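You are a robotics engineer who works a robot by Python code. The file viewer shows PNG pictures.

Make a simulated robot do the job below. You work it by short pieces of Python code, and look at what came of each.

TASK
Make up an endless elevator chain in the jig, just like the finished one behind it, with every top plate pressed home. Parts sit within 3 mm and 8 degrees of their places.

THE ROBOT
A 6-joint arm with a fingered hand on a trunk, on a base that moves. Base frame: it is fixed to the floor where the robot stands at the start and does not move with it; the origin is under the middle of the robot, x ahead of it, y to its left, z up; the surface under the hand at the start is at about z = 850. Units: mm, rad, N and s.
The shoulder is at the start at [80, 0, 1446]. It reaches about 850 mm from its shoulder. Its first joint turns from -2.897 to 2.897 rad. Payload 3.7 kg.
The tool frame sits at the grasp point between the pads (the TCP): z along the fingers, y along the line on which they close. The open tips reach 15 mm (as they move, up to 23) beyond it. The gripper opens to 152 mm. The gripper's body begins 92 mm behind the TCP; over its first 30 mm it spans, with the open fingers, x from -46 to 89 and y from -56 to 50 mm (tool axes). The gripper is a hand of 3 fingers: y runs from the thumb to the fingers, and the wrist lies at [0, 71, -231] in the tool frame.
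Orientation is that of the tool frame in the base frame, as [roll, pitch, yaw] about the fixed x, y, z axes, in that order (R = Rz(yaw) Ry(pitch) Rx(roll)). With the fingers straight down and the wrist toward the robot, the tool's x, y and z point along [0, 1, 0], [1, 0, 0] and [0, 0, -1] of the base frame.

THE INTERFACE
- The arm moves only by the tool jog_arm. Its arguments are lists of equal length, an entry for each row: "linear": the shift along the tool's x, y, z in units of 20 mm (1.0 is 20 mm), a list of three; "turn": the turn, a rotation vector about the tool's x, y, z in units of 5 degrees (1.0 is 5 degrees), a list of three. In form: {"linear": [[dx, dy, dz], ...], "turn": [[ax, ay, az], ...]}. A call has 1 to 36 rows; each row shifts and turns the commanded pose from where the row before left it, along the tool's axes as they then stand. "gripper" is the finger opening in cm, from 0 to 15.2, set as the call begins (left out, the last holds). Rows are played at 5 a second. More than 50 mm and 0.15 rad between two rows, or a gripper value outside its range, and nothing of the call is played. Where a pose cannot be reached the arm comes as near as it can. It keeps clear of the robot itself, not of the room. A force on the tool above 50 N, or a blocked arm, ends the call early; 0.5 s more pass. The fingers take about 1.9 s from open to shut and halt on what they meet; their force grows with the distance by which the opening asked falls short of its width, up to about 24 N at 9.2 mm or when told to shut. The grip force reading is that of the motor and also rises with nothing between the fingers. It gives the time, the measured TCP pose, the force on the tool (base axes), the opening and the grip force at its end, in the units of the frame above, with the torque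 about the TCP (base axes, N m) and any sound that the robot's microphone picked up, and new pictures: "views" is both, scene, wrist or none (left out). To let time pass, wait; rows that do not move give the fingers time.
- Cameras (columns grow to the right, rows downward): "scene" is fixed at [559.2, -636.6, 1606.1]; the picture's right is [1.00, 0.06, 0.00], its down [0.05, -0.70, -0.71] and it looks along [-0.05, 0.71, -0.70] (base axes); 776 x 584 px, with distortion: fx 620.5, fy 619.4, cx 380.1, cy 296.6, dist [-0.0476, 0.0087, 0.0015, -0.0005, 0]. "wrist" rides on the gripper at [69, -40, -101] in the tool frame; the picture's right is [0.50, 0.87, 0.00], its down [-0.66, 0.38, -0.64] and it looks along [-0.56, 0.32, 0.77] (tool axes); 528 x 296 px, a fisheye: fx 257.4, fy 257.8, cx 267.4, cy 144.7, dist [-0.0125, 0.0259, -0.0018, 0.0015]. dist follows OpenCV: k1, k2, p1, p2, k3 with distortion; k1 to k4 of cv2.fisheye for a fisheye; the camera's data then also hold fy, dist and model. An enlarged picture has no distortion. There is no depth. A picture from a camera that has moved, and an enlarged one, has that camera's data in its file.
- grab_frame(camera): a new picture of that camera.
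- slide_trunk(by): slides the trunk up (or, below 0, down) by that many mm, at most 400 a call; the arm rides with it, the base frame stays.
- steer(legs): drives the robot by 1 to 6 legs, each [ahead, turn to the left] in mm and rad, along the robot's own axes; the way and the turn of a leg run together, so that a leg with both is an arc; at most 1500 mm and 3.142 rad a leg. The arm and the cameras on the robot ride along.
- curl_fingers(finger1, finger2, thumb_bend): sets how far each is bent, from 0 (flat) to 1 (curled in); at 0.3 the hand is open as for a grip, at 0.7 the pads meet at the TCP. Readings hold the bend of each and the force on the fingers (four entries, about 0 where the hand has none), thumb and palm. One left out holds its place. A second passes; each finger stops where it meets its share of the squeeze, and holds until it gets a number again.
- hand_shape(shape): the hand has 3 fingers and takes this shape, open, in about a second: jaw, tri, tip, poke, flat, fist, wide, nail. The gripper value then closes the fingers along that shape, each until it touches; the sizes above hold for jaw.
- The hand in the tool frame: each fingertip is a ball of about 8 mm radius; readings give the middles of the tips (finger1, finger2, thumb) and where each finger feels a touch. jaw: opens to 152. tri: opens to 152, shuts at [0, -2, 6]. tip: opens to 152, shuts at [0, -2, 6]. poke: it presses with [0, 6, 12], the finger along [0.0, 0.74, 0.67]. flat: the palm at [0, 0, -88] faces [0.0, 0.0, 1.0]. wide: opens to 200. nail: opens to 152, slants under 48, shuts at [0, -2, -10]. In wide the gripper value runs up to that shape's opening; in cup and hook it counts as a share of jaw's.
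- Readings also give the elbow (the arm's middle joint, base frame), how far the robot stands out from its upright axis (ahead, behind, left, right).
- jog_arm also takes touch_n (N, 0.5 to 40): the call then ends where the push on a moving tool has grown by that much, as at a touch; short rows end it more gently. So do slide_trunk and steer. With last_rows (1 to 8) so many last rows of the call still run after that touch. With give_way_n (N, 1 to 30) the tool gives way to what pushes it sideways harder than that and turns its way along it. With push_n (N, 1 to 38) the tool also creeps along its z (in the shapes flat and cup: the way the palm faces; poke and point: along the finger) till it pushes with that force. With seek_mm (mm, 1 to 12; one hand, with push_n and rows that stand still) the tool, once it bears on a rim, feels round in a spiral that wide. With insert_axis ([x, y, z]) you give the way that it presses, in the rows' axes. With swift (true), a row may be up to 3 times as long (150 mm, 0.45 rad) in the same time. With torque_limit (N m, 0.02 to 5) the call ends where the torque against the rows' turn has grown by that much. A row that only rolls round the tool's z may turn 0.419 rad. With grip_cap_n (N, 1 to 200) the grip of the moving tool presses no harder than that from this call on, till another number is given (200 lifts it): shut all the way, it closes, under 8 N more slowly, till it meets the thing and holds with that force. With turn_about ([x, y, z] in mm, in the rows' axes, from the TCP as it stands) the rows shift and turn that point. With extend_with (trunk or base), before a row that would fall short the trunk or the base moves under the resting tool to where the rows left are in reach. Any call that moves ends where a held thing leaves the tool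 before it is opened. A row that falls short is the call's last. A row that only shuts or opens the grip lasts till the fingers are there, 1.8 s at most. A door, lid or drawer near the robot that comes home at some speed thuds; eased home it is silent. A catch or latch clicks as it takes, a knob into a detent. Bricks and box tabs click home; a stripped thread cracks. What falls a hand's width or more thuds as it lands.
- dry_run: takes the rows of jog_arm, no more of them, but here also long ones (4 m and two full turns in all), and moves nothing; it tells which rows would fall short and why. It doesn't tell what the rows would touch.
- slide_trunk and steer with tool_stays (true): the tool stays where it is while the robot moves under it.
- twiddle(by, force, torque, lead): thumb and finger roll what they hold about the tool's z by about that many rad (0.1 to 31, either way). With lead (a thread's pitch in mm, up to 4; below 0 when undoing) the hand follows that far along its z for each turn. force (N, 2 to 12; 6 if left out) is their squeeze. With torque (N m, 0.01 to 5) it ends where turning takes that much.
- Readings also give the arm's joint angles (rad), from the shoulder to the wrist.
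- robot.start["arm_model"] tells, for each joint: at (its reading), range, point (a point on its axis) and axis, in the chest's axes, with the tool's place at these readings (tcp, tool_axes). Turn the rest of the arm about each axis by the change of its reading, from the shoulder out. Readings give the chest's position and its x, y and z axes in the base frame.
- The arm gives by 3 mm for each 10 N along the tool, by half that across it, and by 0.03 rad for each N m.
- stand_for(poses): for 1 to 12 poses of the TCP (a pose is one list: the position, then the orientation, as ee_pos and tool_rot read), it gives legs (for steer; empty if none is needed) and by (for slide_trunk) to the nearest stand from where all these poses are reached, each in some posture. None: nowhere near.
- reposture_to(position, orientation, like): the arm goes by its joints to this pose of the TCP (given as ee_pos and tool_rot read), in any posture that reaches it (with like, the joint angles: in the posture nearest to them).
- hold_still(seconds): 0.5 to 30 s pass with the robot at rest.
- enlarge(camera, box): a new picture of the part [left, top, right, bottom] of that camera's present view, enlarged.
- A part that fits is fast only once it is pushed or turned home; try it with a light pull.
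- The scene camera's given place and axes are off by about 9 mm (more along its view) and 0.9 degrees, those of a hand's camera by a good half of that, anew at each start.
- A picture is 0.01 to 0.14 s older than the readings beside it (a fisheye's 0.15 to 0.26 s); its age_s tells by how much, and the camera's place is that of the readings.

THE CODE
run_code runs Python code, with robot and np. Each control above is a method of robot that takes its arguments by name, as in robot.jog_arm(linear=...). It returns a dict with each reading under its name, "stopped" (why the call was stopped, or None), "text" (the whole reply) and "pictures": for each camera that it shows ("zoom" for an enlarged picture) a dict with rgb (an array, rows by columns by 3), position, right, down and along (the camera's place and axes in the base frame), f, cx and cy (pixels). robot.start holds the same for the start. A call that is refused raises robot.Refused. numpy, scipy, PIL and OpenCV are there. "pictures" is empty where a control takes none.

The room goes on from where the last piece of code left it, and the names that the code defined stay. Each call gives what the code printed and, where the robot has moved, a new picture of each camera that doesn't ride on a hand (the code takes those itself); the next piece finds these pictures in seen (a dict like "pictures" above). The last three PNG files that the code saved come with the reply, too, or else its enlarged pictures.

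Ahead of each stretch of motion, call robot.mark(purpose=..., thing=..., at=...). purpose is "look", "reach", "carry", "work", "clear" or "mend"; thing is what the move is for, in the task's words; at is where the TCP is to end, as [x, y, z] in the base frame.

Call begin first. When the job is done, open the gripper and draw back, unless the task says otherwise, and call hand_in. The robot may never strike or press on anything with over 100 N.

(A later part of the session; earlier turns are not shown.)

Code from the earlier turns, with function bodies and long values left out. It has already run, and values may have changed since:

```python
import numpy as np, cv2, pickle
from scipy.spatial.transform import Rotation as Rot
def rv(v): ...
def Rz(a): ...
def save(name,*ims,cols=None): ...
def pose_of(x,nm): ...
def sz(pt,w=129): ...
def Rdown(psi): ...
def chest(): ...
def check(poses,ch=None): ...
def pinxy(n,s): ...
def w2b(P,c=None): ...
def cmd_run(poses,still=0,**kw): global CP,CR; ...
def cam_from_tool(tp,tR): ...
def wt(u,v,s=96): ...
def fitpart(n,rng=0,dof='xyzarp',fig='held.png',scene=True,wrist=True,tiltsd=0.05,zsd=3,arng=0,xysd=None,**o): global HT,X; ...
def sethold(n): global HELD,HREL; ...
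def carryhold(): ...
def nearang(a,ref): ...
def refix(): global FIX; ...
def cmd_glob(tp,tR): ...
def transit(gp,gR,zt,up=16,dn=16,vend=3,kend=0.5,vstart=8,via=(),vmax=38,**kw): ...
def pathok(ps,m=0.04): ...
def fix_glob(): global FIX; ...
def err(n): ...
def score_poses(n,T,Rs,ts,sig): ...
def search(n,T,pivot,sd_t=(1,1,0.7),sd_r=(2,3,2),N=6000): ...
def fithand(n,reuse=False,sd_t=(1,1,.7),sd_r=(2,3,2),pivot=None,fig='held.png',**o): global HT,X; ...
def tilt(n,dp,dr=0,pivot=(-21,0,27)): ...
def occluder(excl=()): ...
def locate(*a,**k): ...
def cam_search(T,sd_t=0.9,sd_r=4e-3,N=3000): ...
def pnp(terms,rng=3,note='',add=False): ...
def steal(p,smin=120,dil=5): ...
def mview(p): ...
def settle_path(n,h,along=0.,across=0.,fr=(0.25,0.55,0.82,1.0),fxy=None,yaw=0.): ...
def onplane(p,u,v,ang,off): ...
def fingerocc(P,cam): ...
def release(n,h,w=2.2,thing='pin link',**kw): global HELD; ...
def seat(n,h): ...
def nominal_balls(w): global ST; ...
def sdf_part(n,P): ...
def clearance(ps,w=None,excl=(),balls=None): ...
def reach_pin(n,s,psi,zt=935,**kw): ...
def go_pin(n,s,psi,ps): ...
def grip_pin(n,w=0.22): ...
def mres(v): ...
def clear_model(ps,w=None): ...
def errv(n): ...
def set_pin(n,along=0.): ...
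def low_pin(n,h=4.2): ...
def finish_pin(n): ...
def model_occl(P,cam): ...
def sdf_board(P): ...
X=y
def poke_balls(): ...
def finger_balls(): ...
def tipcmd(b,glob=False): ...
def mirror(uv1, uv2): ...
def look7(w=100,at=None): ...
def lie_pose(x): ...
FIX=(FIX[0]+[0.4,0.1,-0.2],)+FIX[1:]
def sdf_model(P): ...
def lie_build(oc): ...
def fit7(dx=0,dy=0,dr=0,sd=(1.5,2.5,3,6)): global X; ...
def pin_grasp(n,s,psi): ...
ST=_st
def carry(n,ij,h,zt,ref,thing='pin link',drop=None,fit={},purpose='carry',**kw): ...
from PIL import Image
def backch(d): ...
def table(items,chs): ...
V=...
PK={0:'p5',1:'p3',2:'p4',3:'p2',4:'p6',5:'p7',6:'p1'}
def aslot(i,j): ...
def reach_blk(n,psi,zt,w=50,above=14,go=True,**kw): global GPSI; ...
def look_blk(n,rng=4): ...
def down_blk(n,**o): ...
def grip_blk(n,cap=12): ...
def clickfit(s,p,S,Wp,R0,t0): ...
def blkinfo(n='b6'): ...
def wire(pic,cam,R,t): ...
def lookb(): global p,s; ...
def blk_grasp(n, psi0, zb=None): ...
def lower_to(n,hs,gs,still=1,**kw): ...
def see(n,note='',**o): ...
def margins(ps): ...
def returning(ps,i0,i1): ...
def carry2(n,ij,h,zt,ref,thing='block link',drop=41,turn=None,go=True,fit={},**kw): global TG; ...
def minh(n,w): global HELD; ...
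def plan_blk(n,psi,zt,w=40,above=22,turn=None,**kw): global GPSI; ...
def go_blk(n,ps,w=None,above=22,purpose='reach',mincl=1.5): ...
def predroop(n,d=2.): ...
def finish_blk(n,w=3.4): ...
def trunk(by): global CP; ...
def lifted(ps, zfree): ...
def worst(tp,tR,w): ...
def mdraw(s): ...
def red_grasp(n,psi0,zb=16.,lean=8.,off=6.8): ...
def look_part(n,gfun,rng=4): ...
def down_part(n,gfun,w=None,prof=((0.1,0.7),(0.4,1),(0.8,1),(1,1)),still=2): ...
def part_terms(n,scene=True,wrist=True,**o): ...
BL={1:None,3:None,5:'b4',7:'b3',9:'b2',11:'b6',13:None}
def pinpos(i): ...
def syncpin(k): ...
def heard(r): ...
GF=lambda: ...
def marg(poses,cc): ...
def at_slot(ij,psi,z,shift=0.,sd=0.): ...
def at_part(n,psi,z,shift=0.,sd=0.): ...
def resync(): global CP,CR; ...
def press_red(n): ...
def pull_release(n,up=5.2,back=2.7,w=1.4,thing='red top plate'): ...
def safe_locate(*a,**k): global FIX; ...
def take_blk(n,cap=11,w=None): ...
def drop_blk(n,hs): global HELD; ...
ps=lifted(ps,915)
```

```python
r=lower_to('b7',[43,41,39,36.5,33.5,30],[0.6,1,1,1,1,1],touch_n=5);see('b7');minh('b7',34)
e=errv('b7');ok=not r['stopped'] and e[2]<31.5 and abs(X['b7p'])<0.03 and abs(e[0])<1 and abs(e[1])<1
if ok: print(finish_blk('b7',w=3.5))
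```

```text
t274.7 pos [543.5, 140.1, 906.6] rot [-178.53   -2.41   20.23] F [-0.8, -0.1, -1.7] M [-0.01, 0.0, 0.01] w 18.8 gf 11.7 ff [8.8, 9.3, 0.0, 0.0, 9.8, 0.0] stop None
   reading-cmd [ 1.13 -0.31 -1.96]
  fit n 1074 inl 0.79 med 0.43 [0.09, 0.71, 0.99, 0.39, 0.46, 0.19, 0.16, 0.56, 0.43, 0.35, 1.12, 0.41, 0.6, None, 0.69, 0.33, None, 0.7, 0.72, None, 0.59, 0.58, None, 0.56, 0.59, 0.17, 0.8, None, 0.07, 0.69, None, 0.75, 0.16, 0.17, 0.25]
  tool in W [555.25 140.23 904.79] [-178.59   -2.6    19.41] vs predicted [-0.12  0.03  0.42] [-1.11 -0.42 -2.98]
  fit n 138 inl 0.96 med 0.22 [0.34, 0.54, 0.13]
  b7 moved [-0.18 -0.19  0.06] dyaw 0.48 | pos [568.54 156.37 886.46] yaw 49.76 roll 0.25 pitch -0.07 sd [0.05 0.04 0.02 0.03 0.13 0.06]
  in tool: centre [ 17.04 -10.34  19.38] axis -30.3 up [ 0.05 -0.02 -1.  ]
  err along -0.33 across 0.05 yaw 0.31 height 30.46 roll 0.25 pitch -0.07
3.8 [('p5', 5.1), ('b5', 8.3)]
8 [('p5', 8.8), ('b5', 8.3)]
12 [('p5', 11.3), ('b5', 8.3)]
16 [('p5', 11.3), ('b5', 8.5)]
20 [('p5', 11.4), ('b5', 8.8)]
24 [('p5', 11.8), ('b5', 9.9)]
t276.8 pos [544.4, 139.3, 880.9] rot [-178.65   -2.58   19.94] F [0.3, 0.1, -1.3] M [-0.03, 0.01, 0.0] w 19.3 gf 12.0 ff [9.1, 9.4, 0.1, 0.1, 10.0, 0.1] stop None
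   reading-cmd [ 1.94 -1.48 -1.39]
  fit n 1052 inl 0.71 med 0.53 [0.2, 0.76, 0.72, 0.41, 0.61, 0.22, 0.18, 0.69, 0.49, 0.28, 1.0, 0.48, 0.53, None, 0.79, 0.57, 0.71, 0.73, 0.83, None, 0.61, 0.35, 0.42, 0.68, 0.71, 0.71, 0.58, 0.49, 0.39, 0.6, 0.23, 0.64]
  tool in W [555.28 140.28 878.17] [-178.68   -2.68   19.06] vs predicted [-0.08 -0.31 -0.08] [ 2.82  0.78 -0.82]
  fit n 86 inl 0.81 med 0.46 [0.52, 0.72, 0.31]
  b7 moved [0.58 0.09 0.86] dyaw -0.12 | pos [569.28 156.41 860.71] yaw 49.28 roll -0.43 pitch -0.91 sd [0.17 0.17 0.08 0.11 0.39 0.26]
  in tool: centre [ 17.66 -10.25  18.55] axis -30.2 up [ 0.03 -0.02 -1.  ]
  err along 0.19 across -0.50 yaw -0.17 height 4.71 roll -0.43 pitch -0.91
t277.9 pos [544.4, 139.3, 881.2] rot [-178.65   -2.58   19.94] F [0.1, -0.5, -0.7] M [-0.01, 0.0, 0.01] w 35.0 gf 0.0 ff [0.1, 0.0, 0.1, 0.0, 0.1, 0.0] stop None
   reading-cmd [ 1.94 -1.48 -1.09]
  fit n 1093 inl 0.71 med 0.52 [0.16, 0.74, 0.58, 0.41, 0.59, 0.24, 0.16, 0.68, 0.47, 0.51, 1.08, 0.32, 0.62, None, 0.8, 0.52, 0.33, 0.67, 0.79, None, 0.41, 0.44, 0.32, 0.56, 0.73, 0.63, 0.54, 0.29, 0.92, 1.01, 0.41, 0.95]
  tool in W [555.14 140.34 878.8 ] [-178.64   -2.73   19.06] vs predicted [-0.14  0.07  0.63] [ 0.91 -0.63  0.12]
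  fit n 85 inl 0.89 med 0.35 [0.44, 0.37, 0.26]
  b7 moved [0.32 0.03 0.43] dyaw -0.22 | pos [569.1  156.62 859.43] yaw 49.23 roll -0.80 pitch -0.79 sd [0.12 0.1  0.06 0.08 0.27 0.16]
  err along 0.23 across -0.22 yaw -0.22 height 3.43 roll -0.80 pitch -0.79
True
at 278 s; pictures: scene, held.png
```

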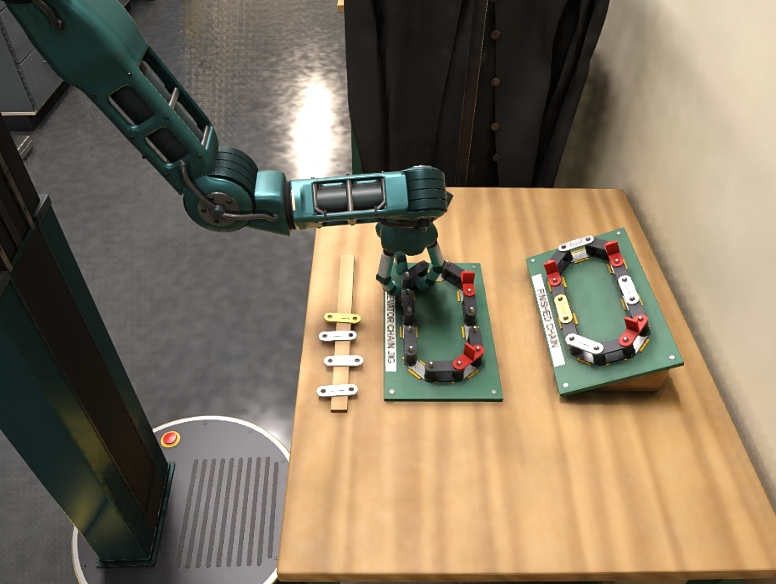

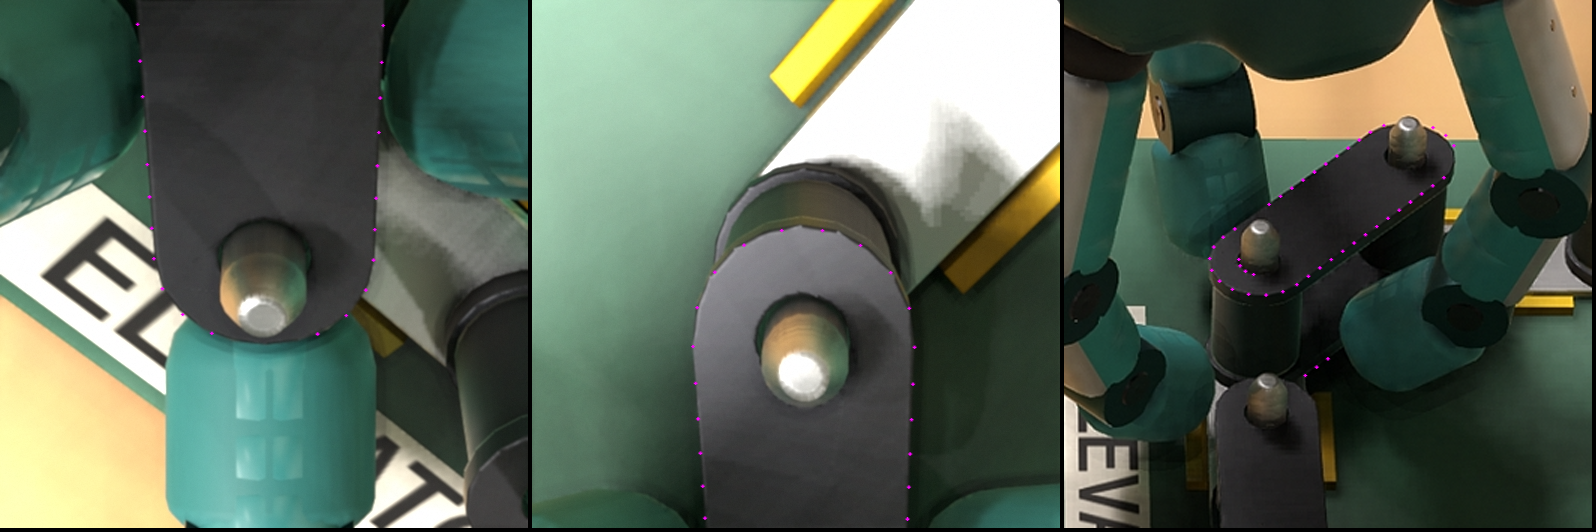

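```python
BL[13]='b7'
c0=chest();print(c0)
for psi,lean in((76,0),(76,6),(76,9),(-44,0),(-44,6),(-44,-6)):
    tp,tR,sf=red_grasp('r3',psi,lean=lean,zb=18.5);R,t=pose_of(X,'r3');c,a=aslot(0,1);a=nearang(a,np.radians(-86 if psi>0 else 94));D=Rz(a)@R.T
    for dz in(0,-20,-35,-50):
        cc=(c0[0]+[0,0,dz],c0[1])
        print(psi,lean,sf,dz,marg([cmd_glob(tp,tR)],cc),marg([cmd_glob(tp+[0,0,55],tR)],cc),marg([cmd_glob(np.r_[c,X['jz']+z]+D@(tp-t),D@tR) for z in(26,50)],cc))
```

```text
(array([  75.1,  -10.6, 1439.9]), np.float64(0.1345999785572603))
76 0 finger2 0 (-1, None) (-1, None) (np.float64(0.53), 5, 175)
76 0 finger2 -20 (-1, None) (-1, None) (np.float64(0.47), 5, 178)
76 0 finger2 -35 (-1, None) (np.float64(0.19), 5, 322) (np.float64(0.43), 5, 181)
76 0 finger2 -50 (-1, None) (np.float64(0.11), 5, 317) (np.float64(0.38), 5, 185)
76 6 finger2 0 (-1, None) (-1, None) (np.float64(0.62), 5, 151)
76 6 finger2 -20 (-1, None) (np.float64(0.22), 5, 322) (np.float64(0.56), 5, 154)
76 6 finger2 -35 (-1, None) (np.float64(0.14), 5, 316) (np.float64(0.51), 5, 157)
76 6 finger2 -50 (-1, None) (np.float64(0.08), 5, 313) (np.float64(0.46), 5, 161)
76 9 finger2 0 (-1, None) (-1, None) (np.float64(0.67), 5, 139)
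76 9 finger2 -20 (-1, None) (np.float64(0.2), 5, 320) (np.float64(0.61), 5, 142)
76 9 finger2 -35 (-1, None) (np.float64(0.13), 5, 315) (np.float64(0.56), 5, 145)
76 9 finger2 -50 (-1, None) (np.float64(0.07), 5, 312) (np.float64(0.51), 5, 148)
-44 0 finger1 0 (np.float64(-0.07), 6, 216) (np.float64(-0.08), 6, 213) (np.float64(-0.0), 5, 257)
-44 0 finger1 -20 (np.float64(-0.08), 6, 214) (np.float64(-0.09), 6, 214) (np.float64(-0.06), 5, 258)
-44 0 finger1 -35 (np.float64(-0.08), 6, 213) (np.float64(-0.09), 6, 216) (np.float64(-0.1), 5, 259)
-44 0 finger1 -50 (np.float64(-0.08), 6, 213) (np.float64(-0.09), 6, 218) (np.float64(-0.14), 5, 261)
-44 6 finger1 0 (np.float64(-0.13), 6, 211) (np.float64(-0.12), 6, 209) (np.float64(-0.02), 5, 282)
-44 6 finger1 -20 (np.float64(-0.14), 6, 209) (np.float64(-0.11), 6, 210) (np.float64(-0.08), 5, 282)
-44 6 finger1 -35 (np.float64(-0.13), 6, 209) (np.float64(-0.11), 6, 212) (np.float64(-0.12), 5, 282)
-44 6 finger1 -50 (np.float64(-0.12), 6, 209) (np.float64(-0.11), 6, 214) (np.float64(-0.16), 5, 283)
-44 -6 finger1 0 (np.float64(-0.01), 6, 221) (np.float64(-0.05), 6, 217) (np.float64(0.03), 5, 233)
-44 -6 finger1 -20 (np.float64(-0.03), 6, 218) (np.float64(-0.06), 6, 218) (np.float64(-0.02), 5, 234)
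-44 -6 finger1 -35 (np.float64(-0.04), 6, 217) (np.float64(-0.07), 6, 219) (np.float64(-0.06), 5, 236)
-44 -6 finger1 -50 (np.float64(-0.05), 6, 217) (np.float64(-0.08), 6, 221) (np.float64(-0.1), 5, 239)
at 278 s; pictures: none, as the robot has not moved
```

```python
def red_grasp1(n,psi0,zb=18.,lean=0.,off=2.3):
    a=X[n+'a'];k=np.round((np.radians(psi0)-a-np.pi/6)/(np.pi/3));psi=a+np.pi/6+k*np.pi/3
    dirs=[psi-np.pi/6,psi-5*np.pi/6,psi+np.pi/2];i=int(np.argmin([abs(np.sin(d-a)) for d in dirs]))
    e=np.array([np.cos(dirs[i]),np.sin(dirs[i]),0]);tR=rv(e*np.radians(lean))@Rdown(psi)
    return np.array([X[n+'x'],X[n+'y'],X['tz']+zb])-off*e-tR@[0.,0.2,5.9],tR,['finger1','finger2','thumb'][i]
for lean in(0,6,10):
    tp,tR,sf=red_grasp1('r3',46,lean=lean);R,t=pose_of(X,'r3');c,a=aslot(0,1);a=nearang(a,np.radians(-86));D=Rz(a)@R.T
    for dz in(0,-20,-35):
        cc=(c0[0]+[0,0,dz],c0[1])
        print(lean,sf,dz,check([cmd_glob(tp,tR)],cc),'|',marg([cmd_glob(tp+[0,0,30],tR)],cc),marg([cmd_glob(np.r_[c,X['jz']+z]+D@(tp-t),D@tR) for z in(26,50)],cc))
```

```text
0 finger1 0 OUT OF REACH at [0] | (np.float64(0.5), 3, 302) (np.float64(0.21), 6, 160)
0 finger1 -20 rows 1 margins [2.25 1.31 0.35 2.15 0.64 1.71] elbow x 310 maxdq 0.00 | (np.float64(0.46), 5, 293) (np.float64(0.19), 6, 163)
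0 finger1 -35 rows 1 margins [2.25 1.38 0.55 2.16 0.53 1.62] elbow x 299 maxdq 0.00 | (np.float64(0.41), 5, 290) (np.float64(0.18), 6, 166)
6 finger1 0 OUT OF REACH at [0] | (np.float64(0.53), 5, 297) (np.float64(0.23), 6, 135)
6 finger1 -20 rows 1 margins [2.3  1.39 0.48 2.06 0.58 1.75] elbow x 303 maxdq 0.00 | (np.float64(0.45), 5, 290) (np.float64(0.21), 6, 138)
6 finger1 -35 rows 1 margins [2.3  1.43 0.63 2.07 0.5  1.67] elbow x 295 maxdq 0.00 | (np.float64(0.4), 5, 287) (np.float64(0.2), 6, 141)
10 finger1 0 OUT OF REACH at [0] | (np.float64(0.51), 5, 296) (np.float64(0.25), 6, 120)
10 finger1 -20 rows 1 margins [2.32 1.41 0.52 2.   0.56 1.8 ] elbow x 302 maxdq 0.00 | (np.float64(0.44), 5, 289) (np.float64(0.23), 6, 122)
10 finger1 -35 rows 1 margins [2.32 1.45 0.66 2.01 0.49 1.72] elbow x 294 maxdq 0.00 | (np.float64(0.39), 5, 286) (np.float64(0.22), 6, 125)
at 278 s; pictures: none, as the robot has not moved
```

```python
GF=lambda:red_grasp1('r3',46)
tp,tR,sf=GF();gp,gR=cmd_glob(tp,tR)
ps=lifted(transit(gp+[0,0,48],gR,923,up=34,dn=0,vend=8),910);print(np.round([p for p,R in ps]));pathok(ps);cl=clearance(ps);assert cl[0][1][0]>0
robot.mark(purpose='reach',thing='red top plate',at=gp.tolist())
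r=cmd_run(ps,still=0);assert not r['stopped']
trunk(-28)
r=cmd_run([],still=1)
fix_glob();look_part('r3',GF)
```

```text
path: rows 11 margins [2.25 1.4  0.66 2.12 0.21 1.41] elbow x 226 maxdq 0.15
[[542. 141. 889.]
 [542. 141. 906.]
 [536. 168. 921.]
 [528. 203. 923.]
 [519. 240. 923.]
 [511. 276. 923.]
 [502. 312. 923.]
 [494. 348. 923.]
 [488. 376. 922.]
 [484. 393. 922.]
 [482. 399. 922.]]
 clearance: [('b7', (1.2, 1, 'hand')), ('p5', (8.9, 1, 'hand')), ('b5', (9.4, 1, 'hand')), ('p1', (11.4, 3, 'hand'))]
t280.6 pos [484.3, 395.6, 920.8] rot [179.91  -0.23  47.33] F [1.2, 0.7, -0.1] M [0.02, 0.02, -0.01] w 35.1 gf 0.0 ff [0.1, 0.1, 0.0, 0.0, 0.1, 0.0] stop None
   reading-cmd [ 1.99 -3.14 -1.63]
t281.6 pos [484.0, 396.0, 893.4] rot [-179.97   -0.23   47.33] F [-0.1, -0.9, 0.5] M [0.02, -0.01, 0.01] w 35.1 gf 0.1 ff [0.0, 0.0, 0.0, 0.0, 0.1, 0.0] stop None
   reading-cmd [ 1.69 -2.74 -1.03]
t281.8 pos [484.2, 396.1, 893.2] rot [-179.97   -0.23   47.33] F [0.6, -0.2, 0.0] M [-0.01, -0.01, 0.02] w 35.1 gf 0.1 ff [0.0, 0.1, 0.0, 0.0, 0.1, 0.0] stop None
   reading-cmd [ 1.89 -2.64 -1.23]
  fit n 203 inl 0.94 med 0.19 [0.17, 0.2]
  tool in W [497.92 399.97 890.72] [-179.85   -0.24   46.33] vs predicted [-0.01 -2.49 -1.13] [ 4.75 -1.02 -2.41]
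  fit n 318 inl 0.95 med 0.20 [0.18, 0.27, 0.19, 0.19]
  r3 moved [ 0.01 -0.05  0.02] dyaw -0.03 | pos [500.31 402.92 847.76] yaw 16.45 roll 0.00 pitch 0.13 sd [0.01 0.01 0.01 0.03 0.05 0.03]
  to go [  0.03   2.43 -19.08] [-0.27  0.06  0.11]
at 282 s; pictures: scene
```

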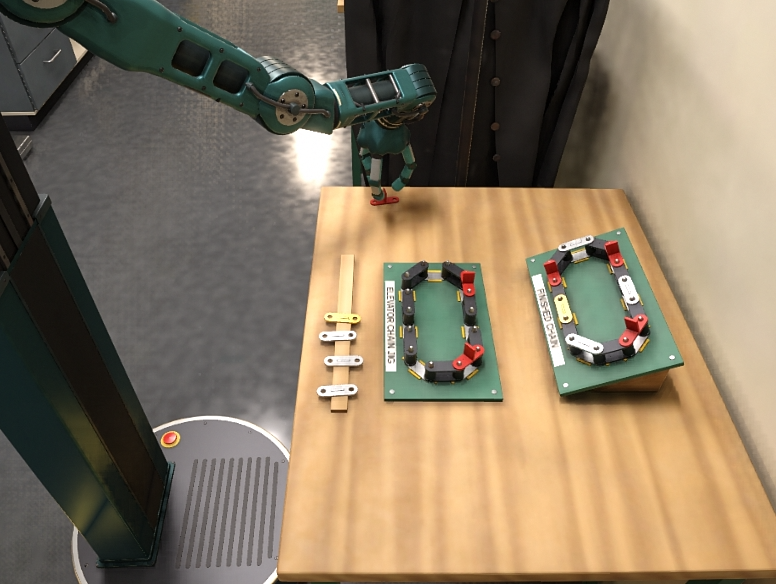

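```python
for n in('b7','b5','b1','b4','b6','b2','b3'): fitpart(n,dof='xya',wrist=False,fig='p.png')
for n in('p5','p3','p4','p6','p1'): fitpart(n,dof='xya',wrist=False,fig=n+'.png')
def pinpos(i): return min([pinxy(PK[i//2],s) for s in(-1,1)],key=lambda q:np.linalg.norm(q-V[i]))
def holepos(i): return min([pinxy(BL[i if i%2 else (i-1)%14],s) for s in(-1,1)],key=lambda q:np.linalg.norm(q-V[i]))
for i in range(14): print(i,np.round(pinpos(i)-V[i],2),np.round(holepos(i)-V[i],2))
down_part('r3',GF,22,prof=((0.1,0.7),(0.4,1),(0.8,1),(1,1)),still=2)
```

```text
fit n 54 inl 1.00 med 0.19 [0.19]
  b7 moved [-0.74  0.27  0.  ] dyaw 0.31 | pos [568.36 156.88 858.95] yaw 49.54 roll 0.00 pitch 0.00 sd [0.03 0.03 0.08]
  fit n 40 inl 0.95 med 0.33 [0.33]
  b5 moved [-0.08 -0.01  0.  ] dyaw 0.11 | pos [559.71  78.99 858.95] yaw 95.21 roll 0.00 pitch 0.00 sd [0.04 0.09 0.13]
  fit n 41 inl 0.85 med 0.28 [0.28]
  b1 moved [ 0.03 -0.38  0.  ] dyaw 0.12 | pos [565.8   -3.93 858.95] yaw 94.58 roll 0.00 pitch 0.00 sd [0.03 0.08 0.1 ]
  fit n 43 inl 0.79 med 0.33 [0.33]
  b4 moved [-0.15  0.11  0.  ] dyaw -0.20 | pos [618.98 -50.7  858.95] yaw 5.89 roll 0.00 pitch 0.00 sd [0.09 0.04 0.17]
  fit n 42 inl 1.00 med 0.25 [0.25]
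  b6 moved [ 0.   -0.01  0.  ] dyaw 0.01 | pos [640.02 161.67 858.95] yaw -40.54 roll 0.00 pitch 0.00 sd [0.05 0.05 0.16]
  fit n 37 inl 0.97 med 0.40 [0.4]
  b2 moved [-0.02  0.    0.  ] dyaw -0.04 | pos [660.51  86.05 858.95] yaw -86.66 roll 0.00 pitch 0.00 sd [0.06 0.12 0.26]
  fit n 25 inl 0.96 med 0.21 [0.21]
  b3 moved [-0. -0.  0.] dyaw 0.02 | pos [666.87   1.96 858.95] yaw -85.37 roll 0.00 pitch 0.00 sd [0.03 0.11 0.13]
  fit n 38 inl 0.84 med 0.39 [0.39]
  p5 moved [-0.29 -0.28  0.  ] dyaw 0.66 | pos [556.31 119.82 856.  ] yaw -86.03 roll 0.00 pitch 0.00 sd [0.05 0.14 0.19]
  fit n 39 inl 0.90 med 0.31 [0.31]
  p3 moved [ 0.02 -0.47  0.  ] dyaw 0.40 | pos [562.78  36.96 856.  ] yaw 93.96 roll 0.00 pitch 0.00 sd [0.04 0.08 0.14]
  fit n 65 inl 0.86 med 0.32 [0.32]
  p4 moved [-0.14  0.33  0.  ] dyaw -0.22 | pos [582.45 -38.93 856.  ] yaw -42.74 roll 0.00 pitch 0.00 sd [0.05 0.05 0.12]
  fit n 40 inl 1.00 med 0.36 [0.36]
  p6 moved [-0.62  0.05  0.  ] dyaw 0.68 | pos [663.16  43.64 856.  ] yaw -85.60 roll 0.00 pitch 0.00 sd [0.04 0.11 0.14]
  fit n 51 inl 0.82 med 0.53 [0.53]
  p1 moved [-0.3  -0.23  0.  ] dyaw -0.35 | pos [602.69 173.57 856.  ] yaw 3.96 roll 0.00 pitch 0.00 sd [0.11 0.13 0.42]
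0 [-0.45 -0.62] [-0.49 -0.25]
1 [-0.4  -0.62] [-0.33  0.15]
2 [ 0.34 -0.21] [0.61 0.23]
3 [ 0.38 -0.2 ] [0.3  0.53]
4 [0.44 0.53] [0.79 0.57]
5 [-0.35 -0.36] [ 0.1  -0.11]
6 [-0.57  1.01] [-0.03  1.33]
7 [ 1.33 -0.76] [ 1.35 -0.4 ]
8 [ 0.4  -0.37] [ 0.83 -0.44]
9 [ 0.04 -0.4 ] [0.21 0.37]
10 [ 0.46 -0.06] [0.62 0.4 ]
11 [-0.13 -0.1 ] [ 0.05 -0.01]
12 [-0.88 -0.54] [-0.22 -0.32]
13 [-0.87 -0.58] [-0.84  0.05]
 clearance: [('r3', (0.8, 3, 'hand'))]
 model clearance 277 at row 2
t283.5 pos [484.4, 398.6, 873.9] rot [179.62   0.11  47.38] F [0.2, 0.8, 0.0] M [0.02, 0.0, -0.02] w 20.6 gf 0.1 ff [0.0, 0.1, 0.1, 0.1, 0.1, 0.0] stop None
   reading-cmd [ 2.1  -2.56 -1.65]
  fit n 111 inl 0.55 med 0.83 [1.0, 0.56]
  tool in W [498.21 401.71 872.27] [180.     0.2   45.86] vs predicted [ 0.25 -0.69  0.63] [ -2.51   2.41 -10.29]
  off [-0.25  0.69 -0.63]
at 283 s; pictures: scene, p4.png, p6.png, p1.png
```

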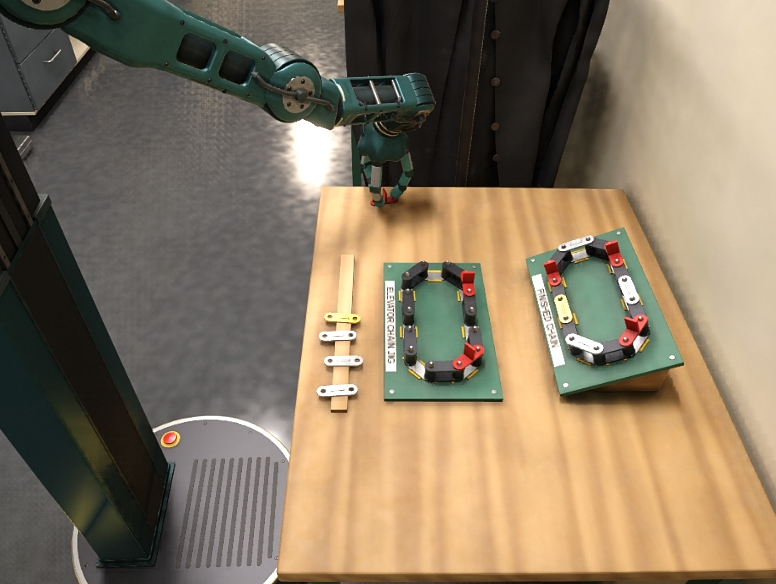

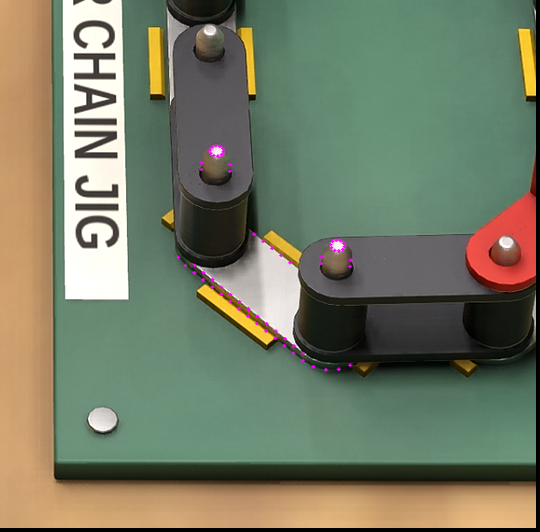

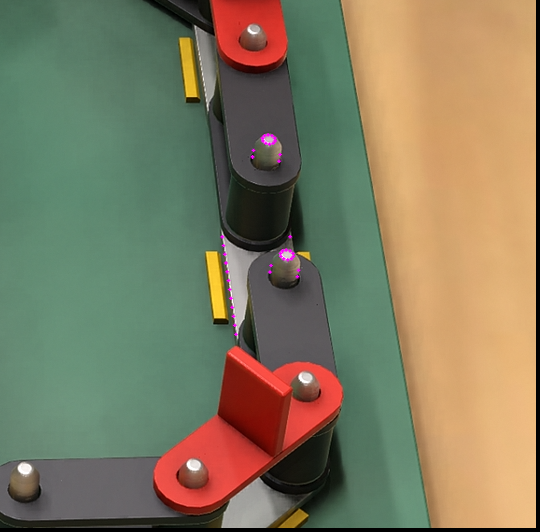

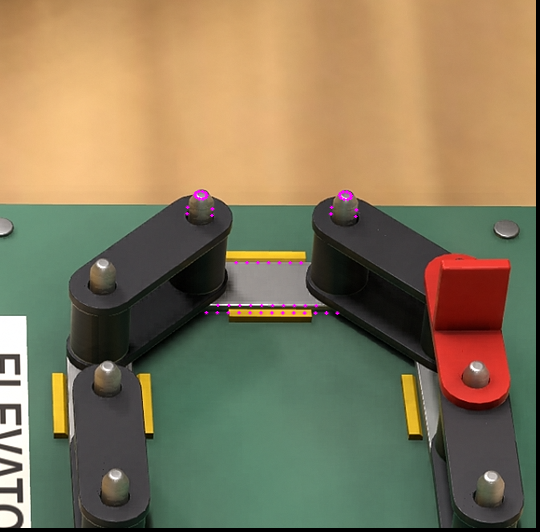

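```python
fithand('r3',pivot=(0,0,0),sd_t=(1,1,1),sd_r=(1,1,1.5))
save('a.png',wt(268,120,130)['rgb'],sz(pose_of(X,'r3')[1]+[0,0,15],70)['rgb'])
tp,tR,sf=GF();print(tp-FIX[0])
```

```text
fit n 213 inl 0.73 med 0.43 [0.31, 0.32, 1.13, 0.27]
  r3 moved [ 0.4  -1.19  0.42] dyaw 4.01 | pos [500.7  401.74 848.18] yaw 20.45 roll 0.22 pitch 0.46 sd [0.04 0.05 0.07 0.09 0.13 0.1 ]
[ 0.19 -0.65 -0.63]
at 283 s; pictures: a.png
```

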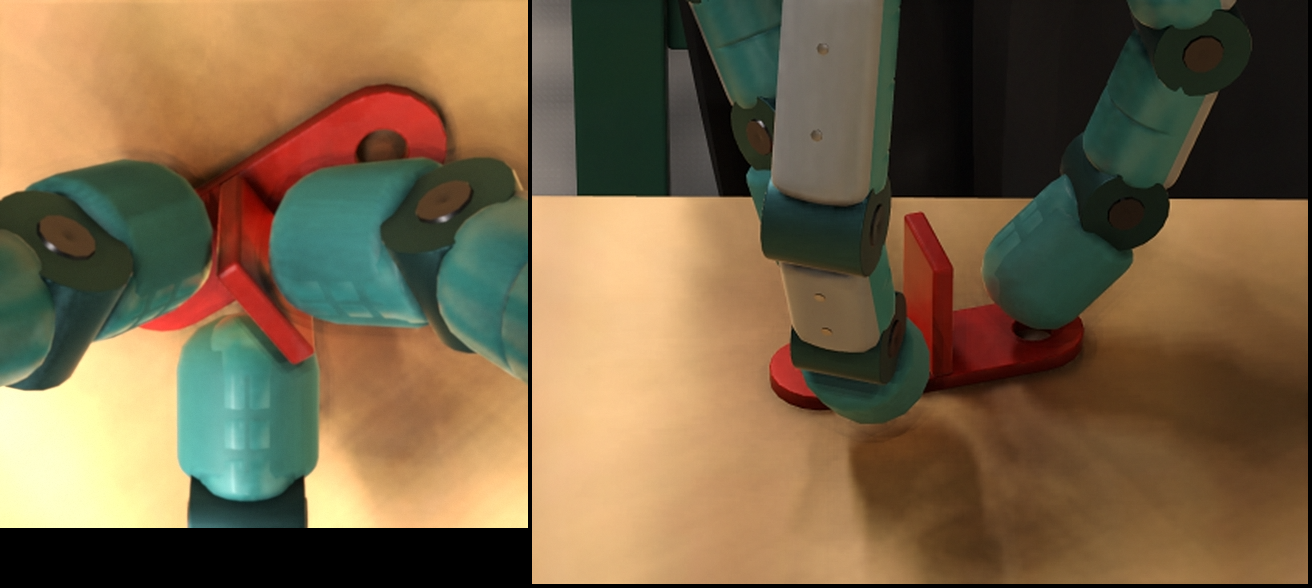

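```python
r=cmd_run([],still=4,gripper=0.05,grip_cap_n=10);print('  tips',r['fingertips'],r.get('touch'))
X['r3a']=np.radians(17)
try: locate('r3 gripped',excl=['r3'],maxd=350)
except ValueError: print('no landmarks')
fithand('r3',pivot=(0,0,18),sd_t=(1.2,1.2,.8),sd_r=(2,2,3));sethold('r3')
save('a.png',np.array(Image.open('held.png')))
```

```text
t285.0 pos [484.3, 398.5, 873.6] rot [179.62   0.11  47.38] F [-0.3, 0.0, 0.6] M [0.02, 0.0, 0.02] w 1.0 gf 6.5 ff [8.2, 0.1, 0.0, 0.0, 8.2, 0.0] stop None
   reading-cmd [ 2.   -2.66 -1.95]
  tips [[11.5, 5.6, 5.4], [-6.3, 4.0, 4.5], [-0.1, -7.8, 6.8]] [[6.1, 2.6, 6.4], None, [2.0, -4.0, 6.1]]
no landmarks
  fit n 201 inl 0.78 med 0.42 [0.14, 0.23, 0.78, 0.32]
  r3 moved [ 2.07 -1.38  0.64] dyaw -0.63 | pos [502.78 400.35 848.82] yaw 16.37 roll -0.59 pitch 0.96 sd [0.05 0.04 0.04 0.11 0.15 0.11]
  in tool: centre [ 2.29  4.23 23.44] axis 29.5 up [ 0.02 -0.   -1.  ]
at 285 s; pictures: scene
```

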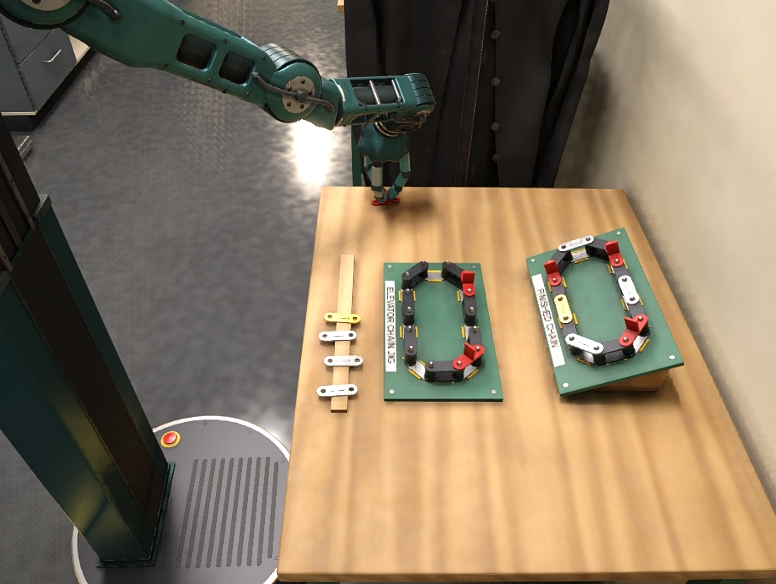

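View /workdir/runs/start0/a.png

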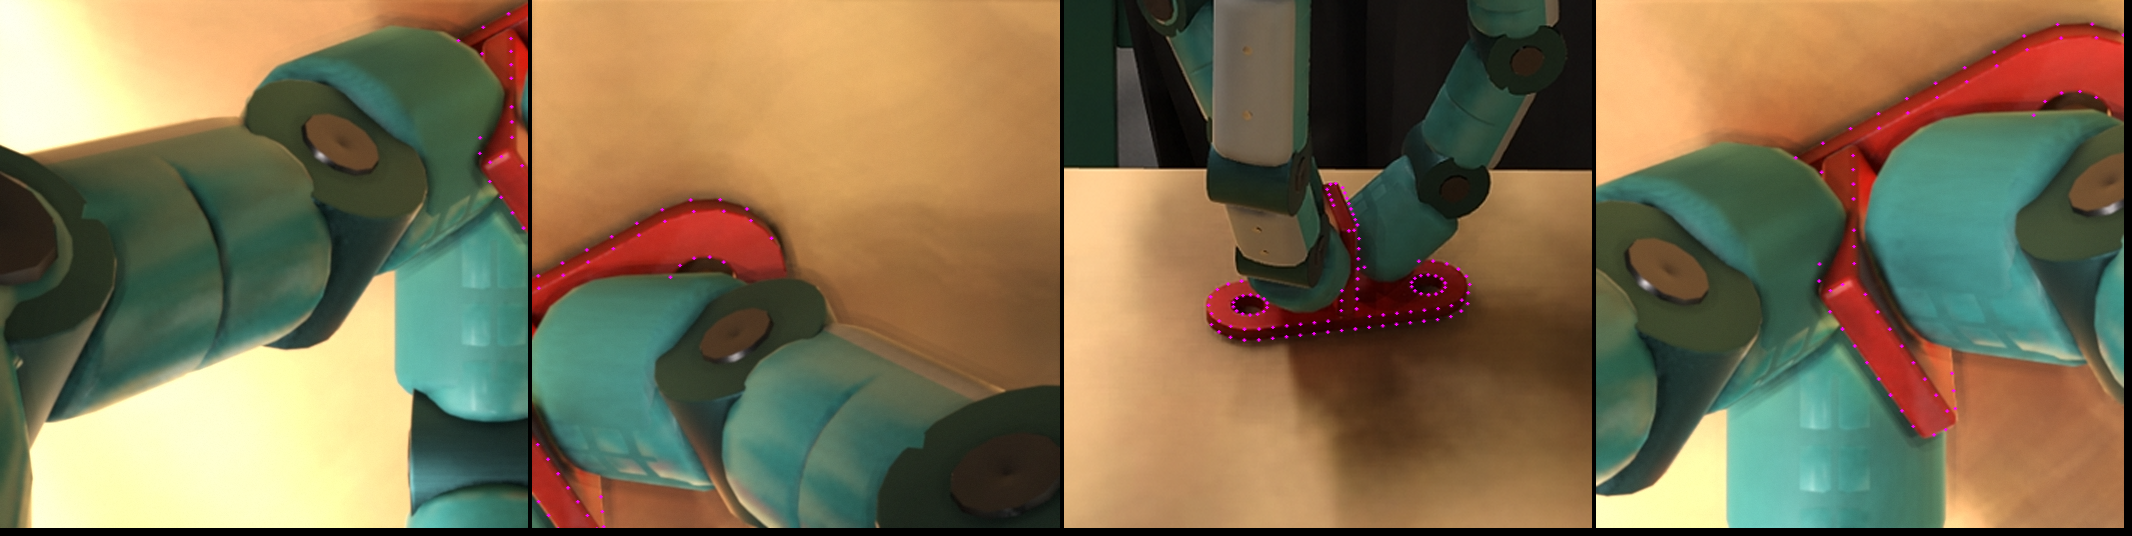

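```python
robot.mark(purpose='carry',thing='red top plate',at=w2b(np.r_[aslot(0,1)[0],X['jz']+53]).tolist())
trunk(28);print(ST['fingertips'],ST['finger forces'],ST.get('touch'))
fix_glob();carryhold()
try: locate('r3 lifted',maxd=350)
except ValueError: print('no landmarks');CURCAM=cam_from_tool(FIX[0],FIX[1])
fithand('r3',sd_t=(1.2,1.2,1.2),sd_r=(2,2,3));sethold('r3')
ps=carry2('r3',(0,1),44,930,-86,thing='red top plate',drop=14,up=0,go=False,vstart=12);print(np.round([np.r_[p,np.degrees(Rot.from_matrix(R).as_euler('xyz'))] for p,R in ps]))
```

```text
t286.0 pos [484.7, 397.4, 901.7] rot [179.62   0.11  47.27] F [0.1, 0.2, -1.2] M [0.0, 0.04, -0.01] w 0.8 gf 7.2 ff [7.9, 0.0, 0.0, 0.0, 7.9, 0.0] stop None
   reading-cmd [ 2.4  -3.76 -1.85]
[[11.5, 5.6, 5.4], [-7.3, 3.9, 5.1], [-0.1, -7.8, 6.8]] [7.9, 0.0, 0.0, 0.0, 7.9, 0.0] [[6.0, 3.2, 5.9], None, [2.5, -3.0, 5.5]]
  fit n 34 inl 0.94 med 0.21 [0.06, None, None, 0.66, None, None, 0.52]
  tool in W [497.79 404.58 900.88] [179.82   0.26  46.54] vs predicted [-0.16 -0.33 -0.17] [-0.71 -0.14 -0.71]
  fit n 180 inl 0.77 med 0.41 [0.27, 0.31, 0.45, 0.38]
  r3 moved [-0.01 -1.33 -2.55] dyaw -0.62 | pos [502.4  401.88 874.89] yaw 16.44 roll -0.75 pitch 1.22 sd [0.04 0.05 0.04 0.13 0.18 0.11]
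  in tool: centre [ 1.33  5.12 26.  ] axis 30.1 up [ 0.02  0.   -1.  ]
 goal [547.49 124.28 928.01] [179.85  -1.12 -55.06]
 path: rows 20 margins [2.25 1.3  0.53 2.16 0.41 0.22] elbow x 164 maxdq 0.19
 clearance: [('p5', (7.3, 17, 'load')), ('b7', (14.9, 19, 'load')), ('b5', (14.9, 19, 'load')), ('p1', (20.4, 14, 'load'))]
 model clearance 145 at row 15
[[482. 401. 910. 180.   0.  47.]
 [482. 401. 928. 180.   0.  47.]
 [488. 379. 930. 180.   0.  42.]
 [493. 356. 930. 180.   0.  36.]
 [497. 337. 930. 180.   0.  29.]
 [501. 320. 930. 180.  -0.  22.]
 [505. 304. 930. 180.  -0.  15.]
 [509. 289. 930. 180.  -0.   8.]
 [512. 274. 930. 180.  -0.   2.]
 [516. 260. 930. 180.  -0.  -5.]
 [519. 245. 930. 180.  -1. -12.]
 [523. 230. 930. 180.  -1. -19.]
 [526. 214. 930. 180.  -1. -26.]
 [530. 198. 930. 180.  -1. -32.]
 [534. 180. 930. 180.  -1. -39.]
 [539. 160. 930. 180.  -1. -46.]
 [543. 143. 930. 180.  -1. -51.]
 [546. 131. 929. 180.  -1. -54.]
 [547. 127. 929. 180.  -1. -55.]
 [547. 124. 928. 180.  -1. -55.]]
at 286 s; pictures: scene
```

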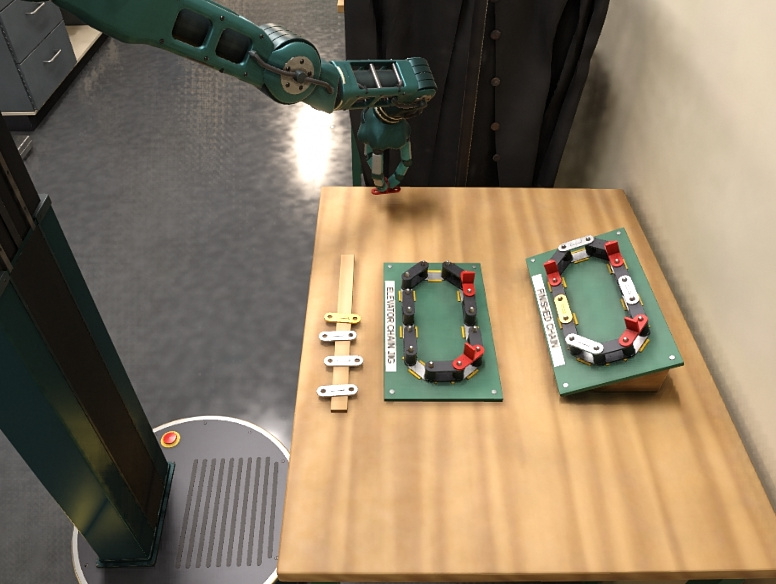

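```python
fithand('r3',sd_t=(1.2,1.2,1.5),sd_r=(2,2,2),scene=False);sethold('r3')
assert HREL[1][2]<27
carry2('r3',(0,1),45,935,-86,thing='red top plate',drop=15,up=0,vstart=12)
save('a.png',np.array(Image.open('held.png')));print(ST['finger forces'])
```

```text
fit n 47 inl 0.83 med 0.31 [0.64, 0.22]
  r3 moved [0.08 0.42 0.73] dyaw 0.50 | pos [502.48 402.3  875.62] yaw 16.94 roll -0.56 pitch 0.48 sd [0.08 0.14 0.29 0.16 0.18 0.25]
  in tool: centre [ 1.68  4.9  25.27] axis 29.6 up [ 0.01 -0.   -1.  ]
 goal [547.26 124.08 928.31] [-179.94   -0.38  -55.56]
 path: rows 20 margins [2.25 1.3  0.53 2.16 0.39 0.22] elbow x 164 maxdq 0.19
 clearance: [('p5', (10.1, 19, 'load')), ('b7', (15.9, 19, 'load')), ('b5', (15.9, 19, 'load')), ('p1', (23.3, 14, 'load'))]
 model clearance 148 at row 15
t290.9 pos [547.6, 121.7, 925.6] rot [-179.79   -0.46  -55.58] F [0.3, -0.5, 0.2] M [-0.04, 0.04, -0.01] w 0.8 gf 7.3 ff [7.6, 0.0, 0.0, 0.0, 7.8, 0.0] stop None
   reading-cmd [ 0.34 -2.38 -2.71]
  tips [[11.5, 5.6, 5.4], [-7.3, 3.9, 5.1], [-0.1, -7.8, 6.8]]
  fit n 767 inl 0.89 med 0.40 [0.37, 0.89, 0.36, 0.37, 0.3, 0.7, 0.85, 0.33, 0.32, 0.39, 0.69, 0.4, 1.11, None, 0.63, None, 0.39, 0.33, 0.34, 0.44, None, 0.42, 0.37]
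  tool in W [557.74 121.44 924.04] [-179.84   -0.45  -56.44] vs predicted [-1.59 -2.63 -2.22] [ 0.49 -1.5  -0.2 ]
  fit n 161 inl 0.85 med 0.35 [0.3, 0.31, 0.43, 0.52]
  r3 moved [1.25 0.11 2.07] dyaw -0.98 | pos [556.01 117.32 900.84] yaw -87.02 roll 0.72 pitch 2.22 sd [0.05 0.05 0.07 0.12 0.13 0.14]
  in tool: centre [ 2.29  3.79 23.21] axis 30.6 up [ 0.03  0.03 -1.  ]
  err along 2.48 across -0.48 yaw -0.99 height 44.84 roll 0.72 pitch 2.22
[7.6, 0.0, 0.0, 0.0, 7.8, 0.0]
at 291 s; pictures: scene
```

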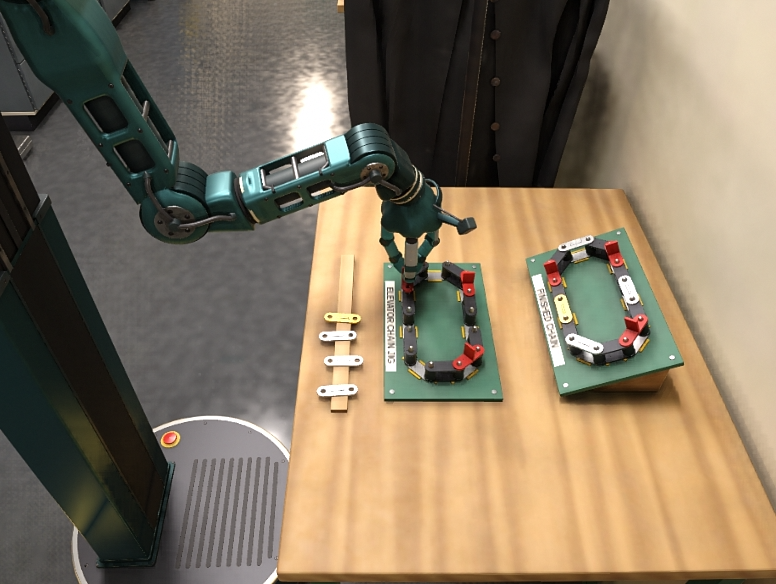

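View /workdir/runs/start0/a.png

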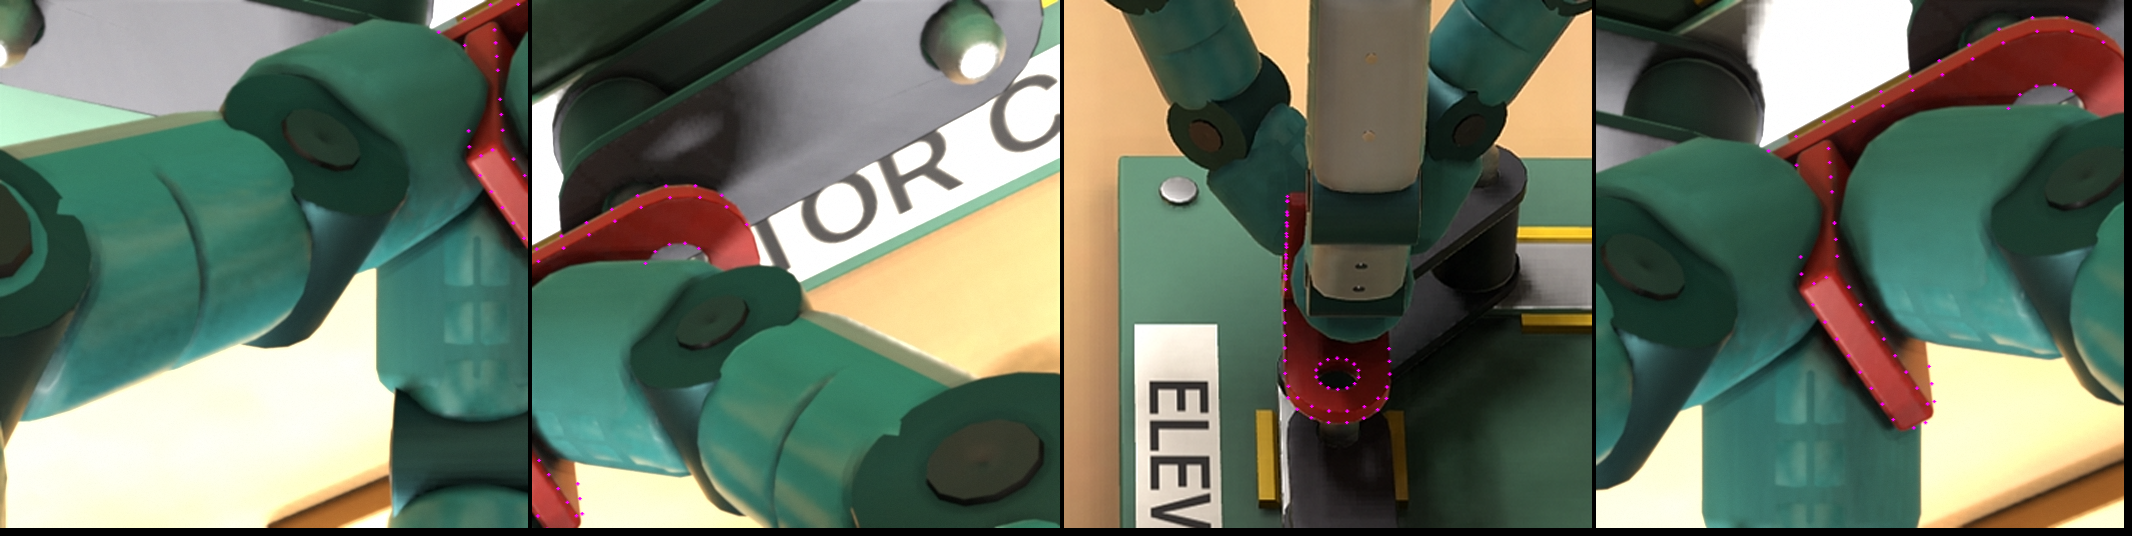

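```python
see('r3')
r=lower_to('r3',[43.3,41.3,39.5,37.5,35.3],[0.55,0.95,1,1,1],touch_n=3);see('r3')
```

```text
fit n 623 inl 0.88 med 0.41 [0.36, 0.76, 0.4, 0.37, 0.39, 0.84, 0.95, 0.29, 0.37, 0.43, 0.71, 0.41, 0.98, None, 0.69, None, 0.35, 0.33, 0.36]
  tool in W [557.78 121.41 924.06] [-179.85   -0.42  -56.44] vs predicted [ 0.04 -0.02  0.02] [0.42 0.51 0.02]
  fit n 160 inl 0.88 med 0.30 [0.25, 0.28, 0.35, 0.29]
  r3 moved [-0.01 -0.01  0.02] dyaw 0.02 | pos [556.03 117.29 900.88] yaw -87.00 roll 0.69 pitch 2.25 sd [0.04 0.04 0.06 0.09 0.1  0.11]
  in tool: centre [ 2.3   3.8  23.19] axis 30.6 up [ 0.03  0.03 -1.  ]
  err along 2.50 across -0.46 yaw -0.97 height 44.88 roll 0.69 pitch 2.25
t292.6 pos [548.0, 123.4, 916.9] rot [178.42  -1.89 -54.66] F [-0.3, -0.9, -1.0] M [0.0, -0.02, -0.02] w 0.8 gf 7.1 ff [7.4, 0.0, 0.0, 0.0, 7.8, 0.0] stop None
   reading-cmd [ 0.37 -4.13 -1.72]
  fit n 1011 inl 0.86 med 0.42 [0.76, 0.82, 0.2, 0.39, 0.11, 0.72, 0.45, 0.44, 0.9, 0.69, 0.51, 0.63, 1.18, 0.54, 0.66, 0.38, None, 0.54, 0.45, 0.62, 0.24, 0.29, 0.38, None, None, 0.3, 0.34, 0.37]
  tool in W [559.07 125.33 915.65] [178.28  -1.94 -55.41] vs predicted [0.87 0.44 1.37] [-0.35  2.47  0.28]
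  fit n 165 inl 0.85 med 0.33 [0.23, 0.31, 0.38, 0.34]
  r3 moved [-0.45 -0.01 -0.44] dyaw 0.61 | pos [556.67 120.24 892.24] yaw -85.41 roll -0.45 pitch -0.07 sd [0.04 0.05 0.06 0.09 0.11 0.12]
  in tool: centre [ 2.03  4.16 23.63] axis 30.0 up [ 0.04  0.02 -1.  ]
  err along -0.39 across 0.39 yaw 0.62 height 36.24 roll -0.45 pitch -0.07
at 293 s; pictures: scene
```

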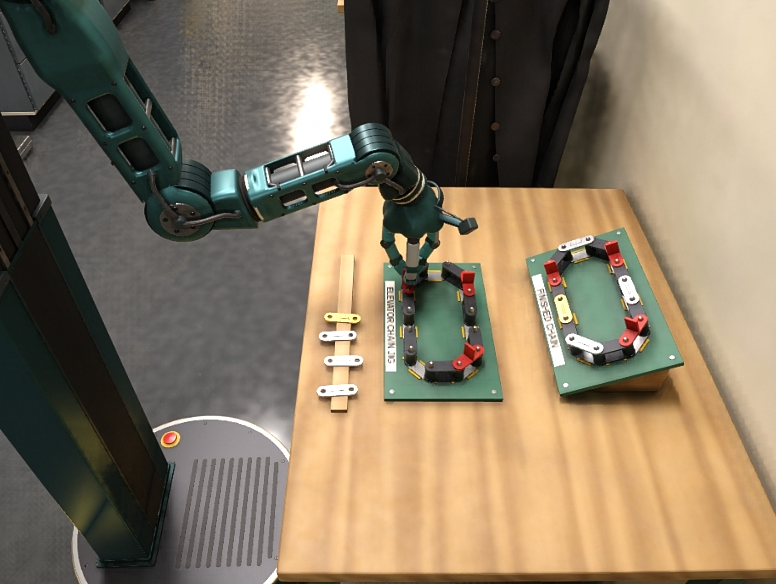

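```python
r=press_red('r3');print(ST['finger forces'],ST['fingertips'])
```

```text
t294.1 pos [549.3, 123.1, 909.4] rot [178.99  -2.18 -55.23] F [-0.5, 1.4, 5.3] M [-0.01, 0.02, 0.03] w 1.9 gf 10.2 ff [10.9, 0.0, 0.0, 0.1, 12.7, 0.1] stop None
   reading-cmd [ 2.15 -3.95  0.69]
  heard: snap | F [-0.5, 1.4, 5.3] mean [-0.27, 0.44, 5.05]
  fit n 922 inl 0.83 med 0.42 [0.55, 0.93, 0.29, 0.55, 0.09, 0.72, 0.56, 0.47, 0.92, 1.23, 0.82, 1.49, 0.89, 0.62, 1.21, 0.42, None, 0.31, 0.64, 0.7, 0.32, 0.3, 0.34, None, 0.26, 0.36]
  tool in W [558.75 124.81 907.91] [178.98  -2.38 -55.96] vs predicted [ 0.16 -0.03  2.27] [-1.33 -6.64  1.68]
  fit n 131 inl 0.93 med 0.39 [0.24, 0.38, 0.4, 0.42]
  r3 moved [0.21 0.24 1.62] dyaw -0.45 | pos [556.85 120.   886.08] yaw -86.38 roll -0.35 pitch 0.63 sd [0.06 0.08 0.09 0.15 0.18 0.2 ]
  in tool: centre [ 2.01  3.88 22.  ] axis 30.4 up [ 0.05  0.02 -1.  ]
  err along -0.14 across 0.55 yaw -0.35 height 30.08 roll -0.35 pitch 0.63
[10.9, 0.0, 0.0, 0.1, 12.7, 0.1] [[10.4, 5.8, 6.0], [-5.7, 4.5, 4.7], [-0.1, -7.8, 6.8]]
at 294 s; pictures: scene
```

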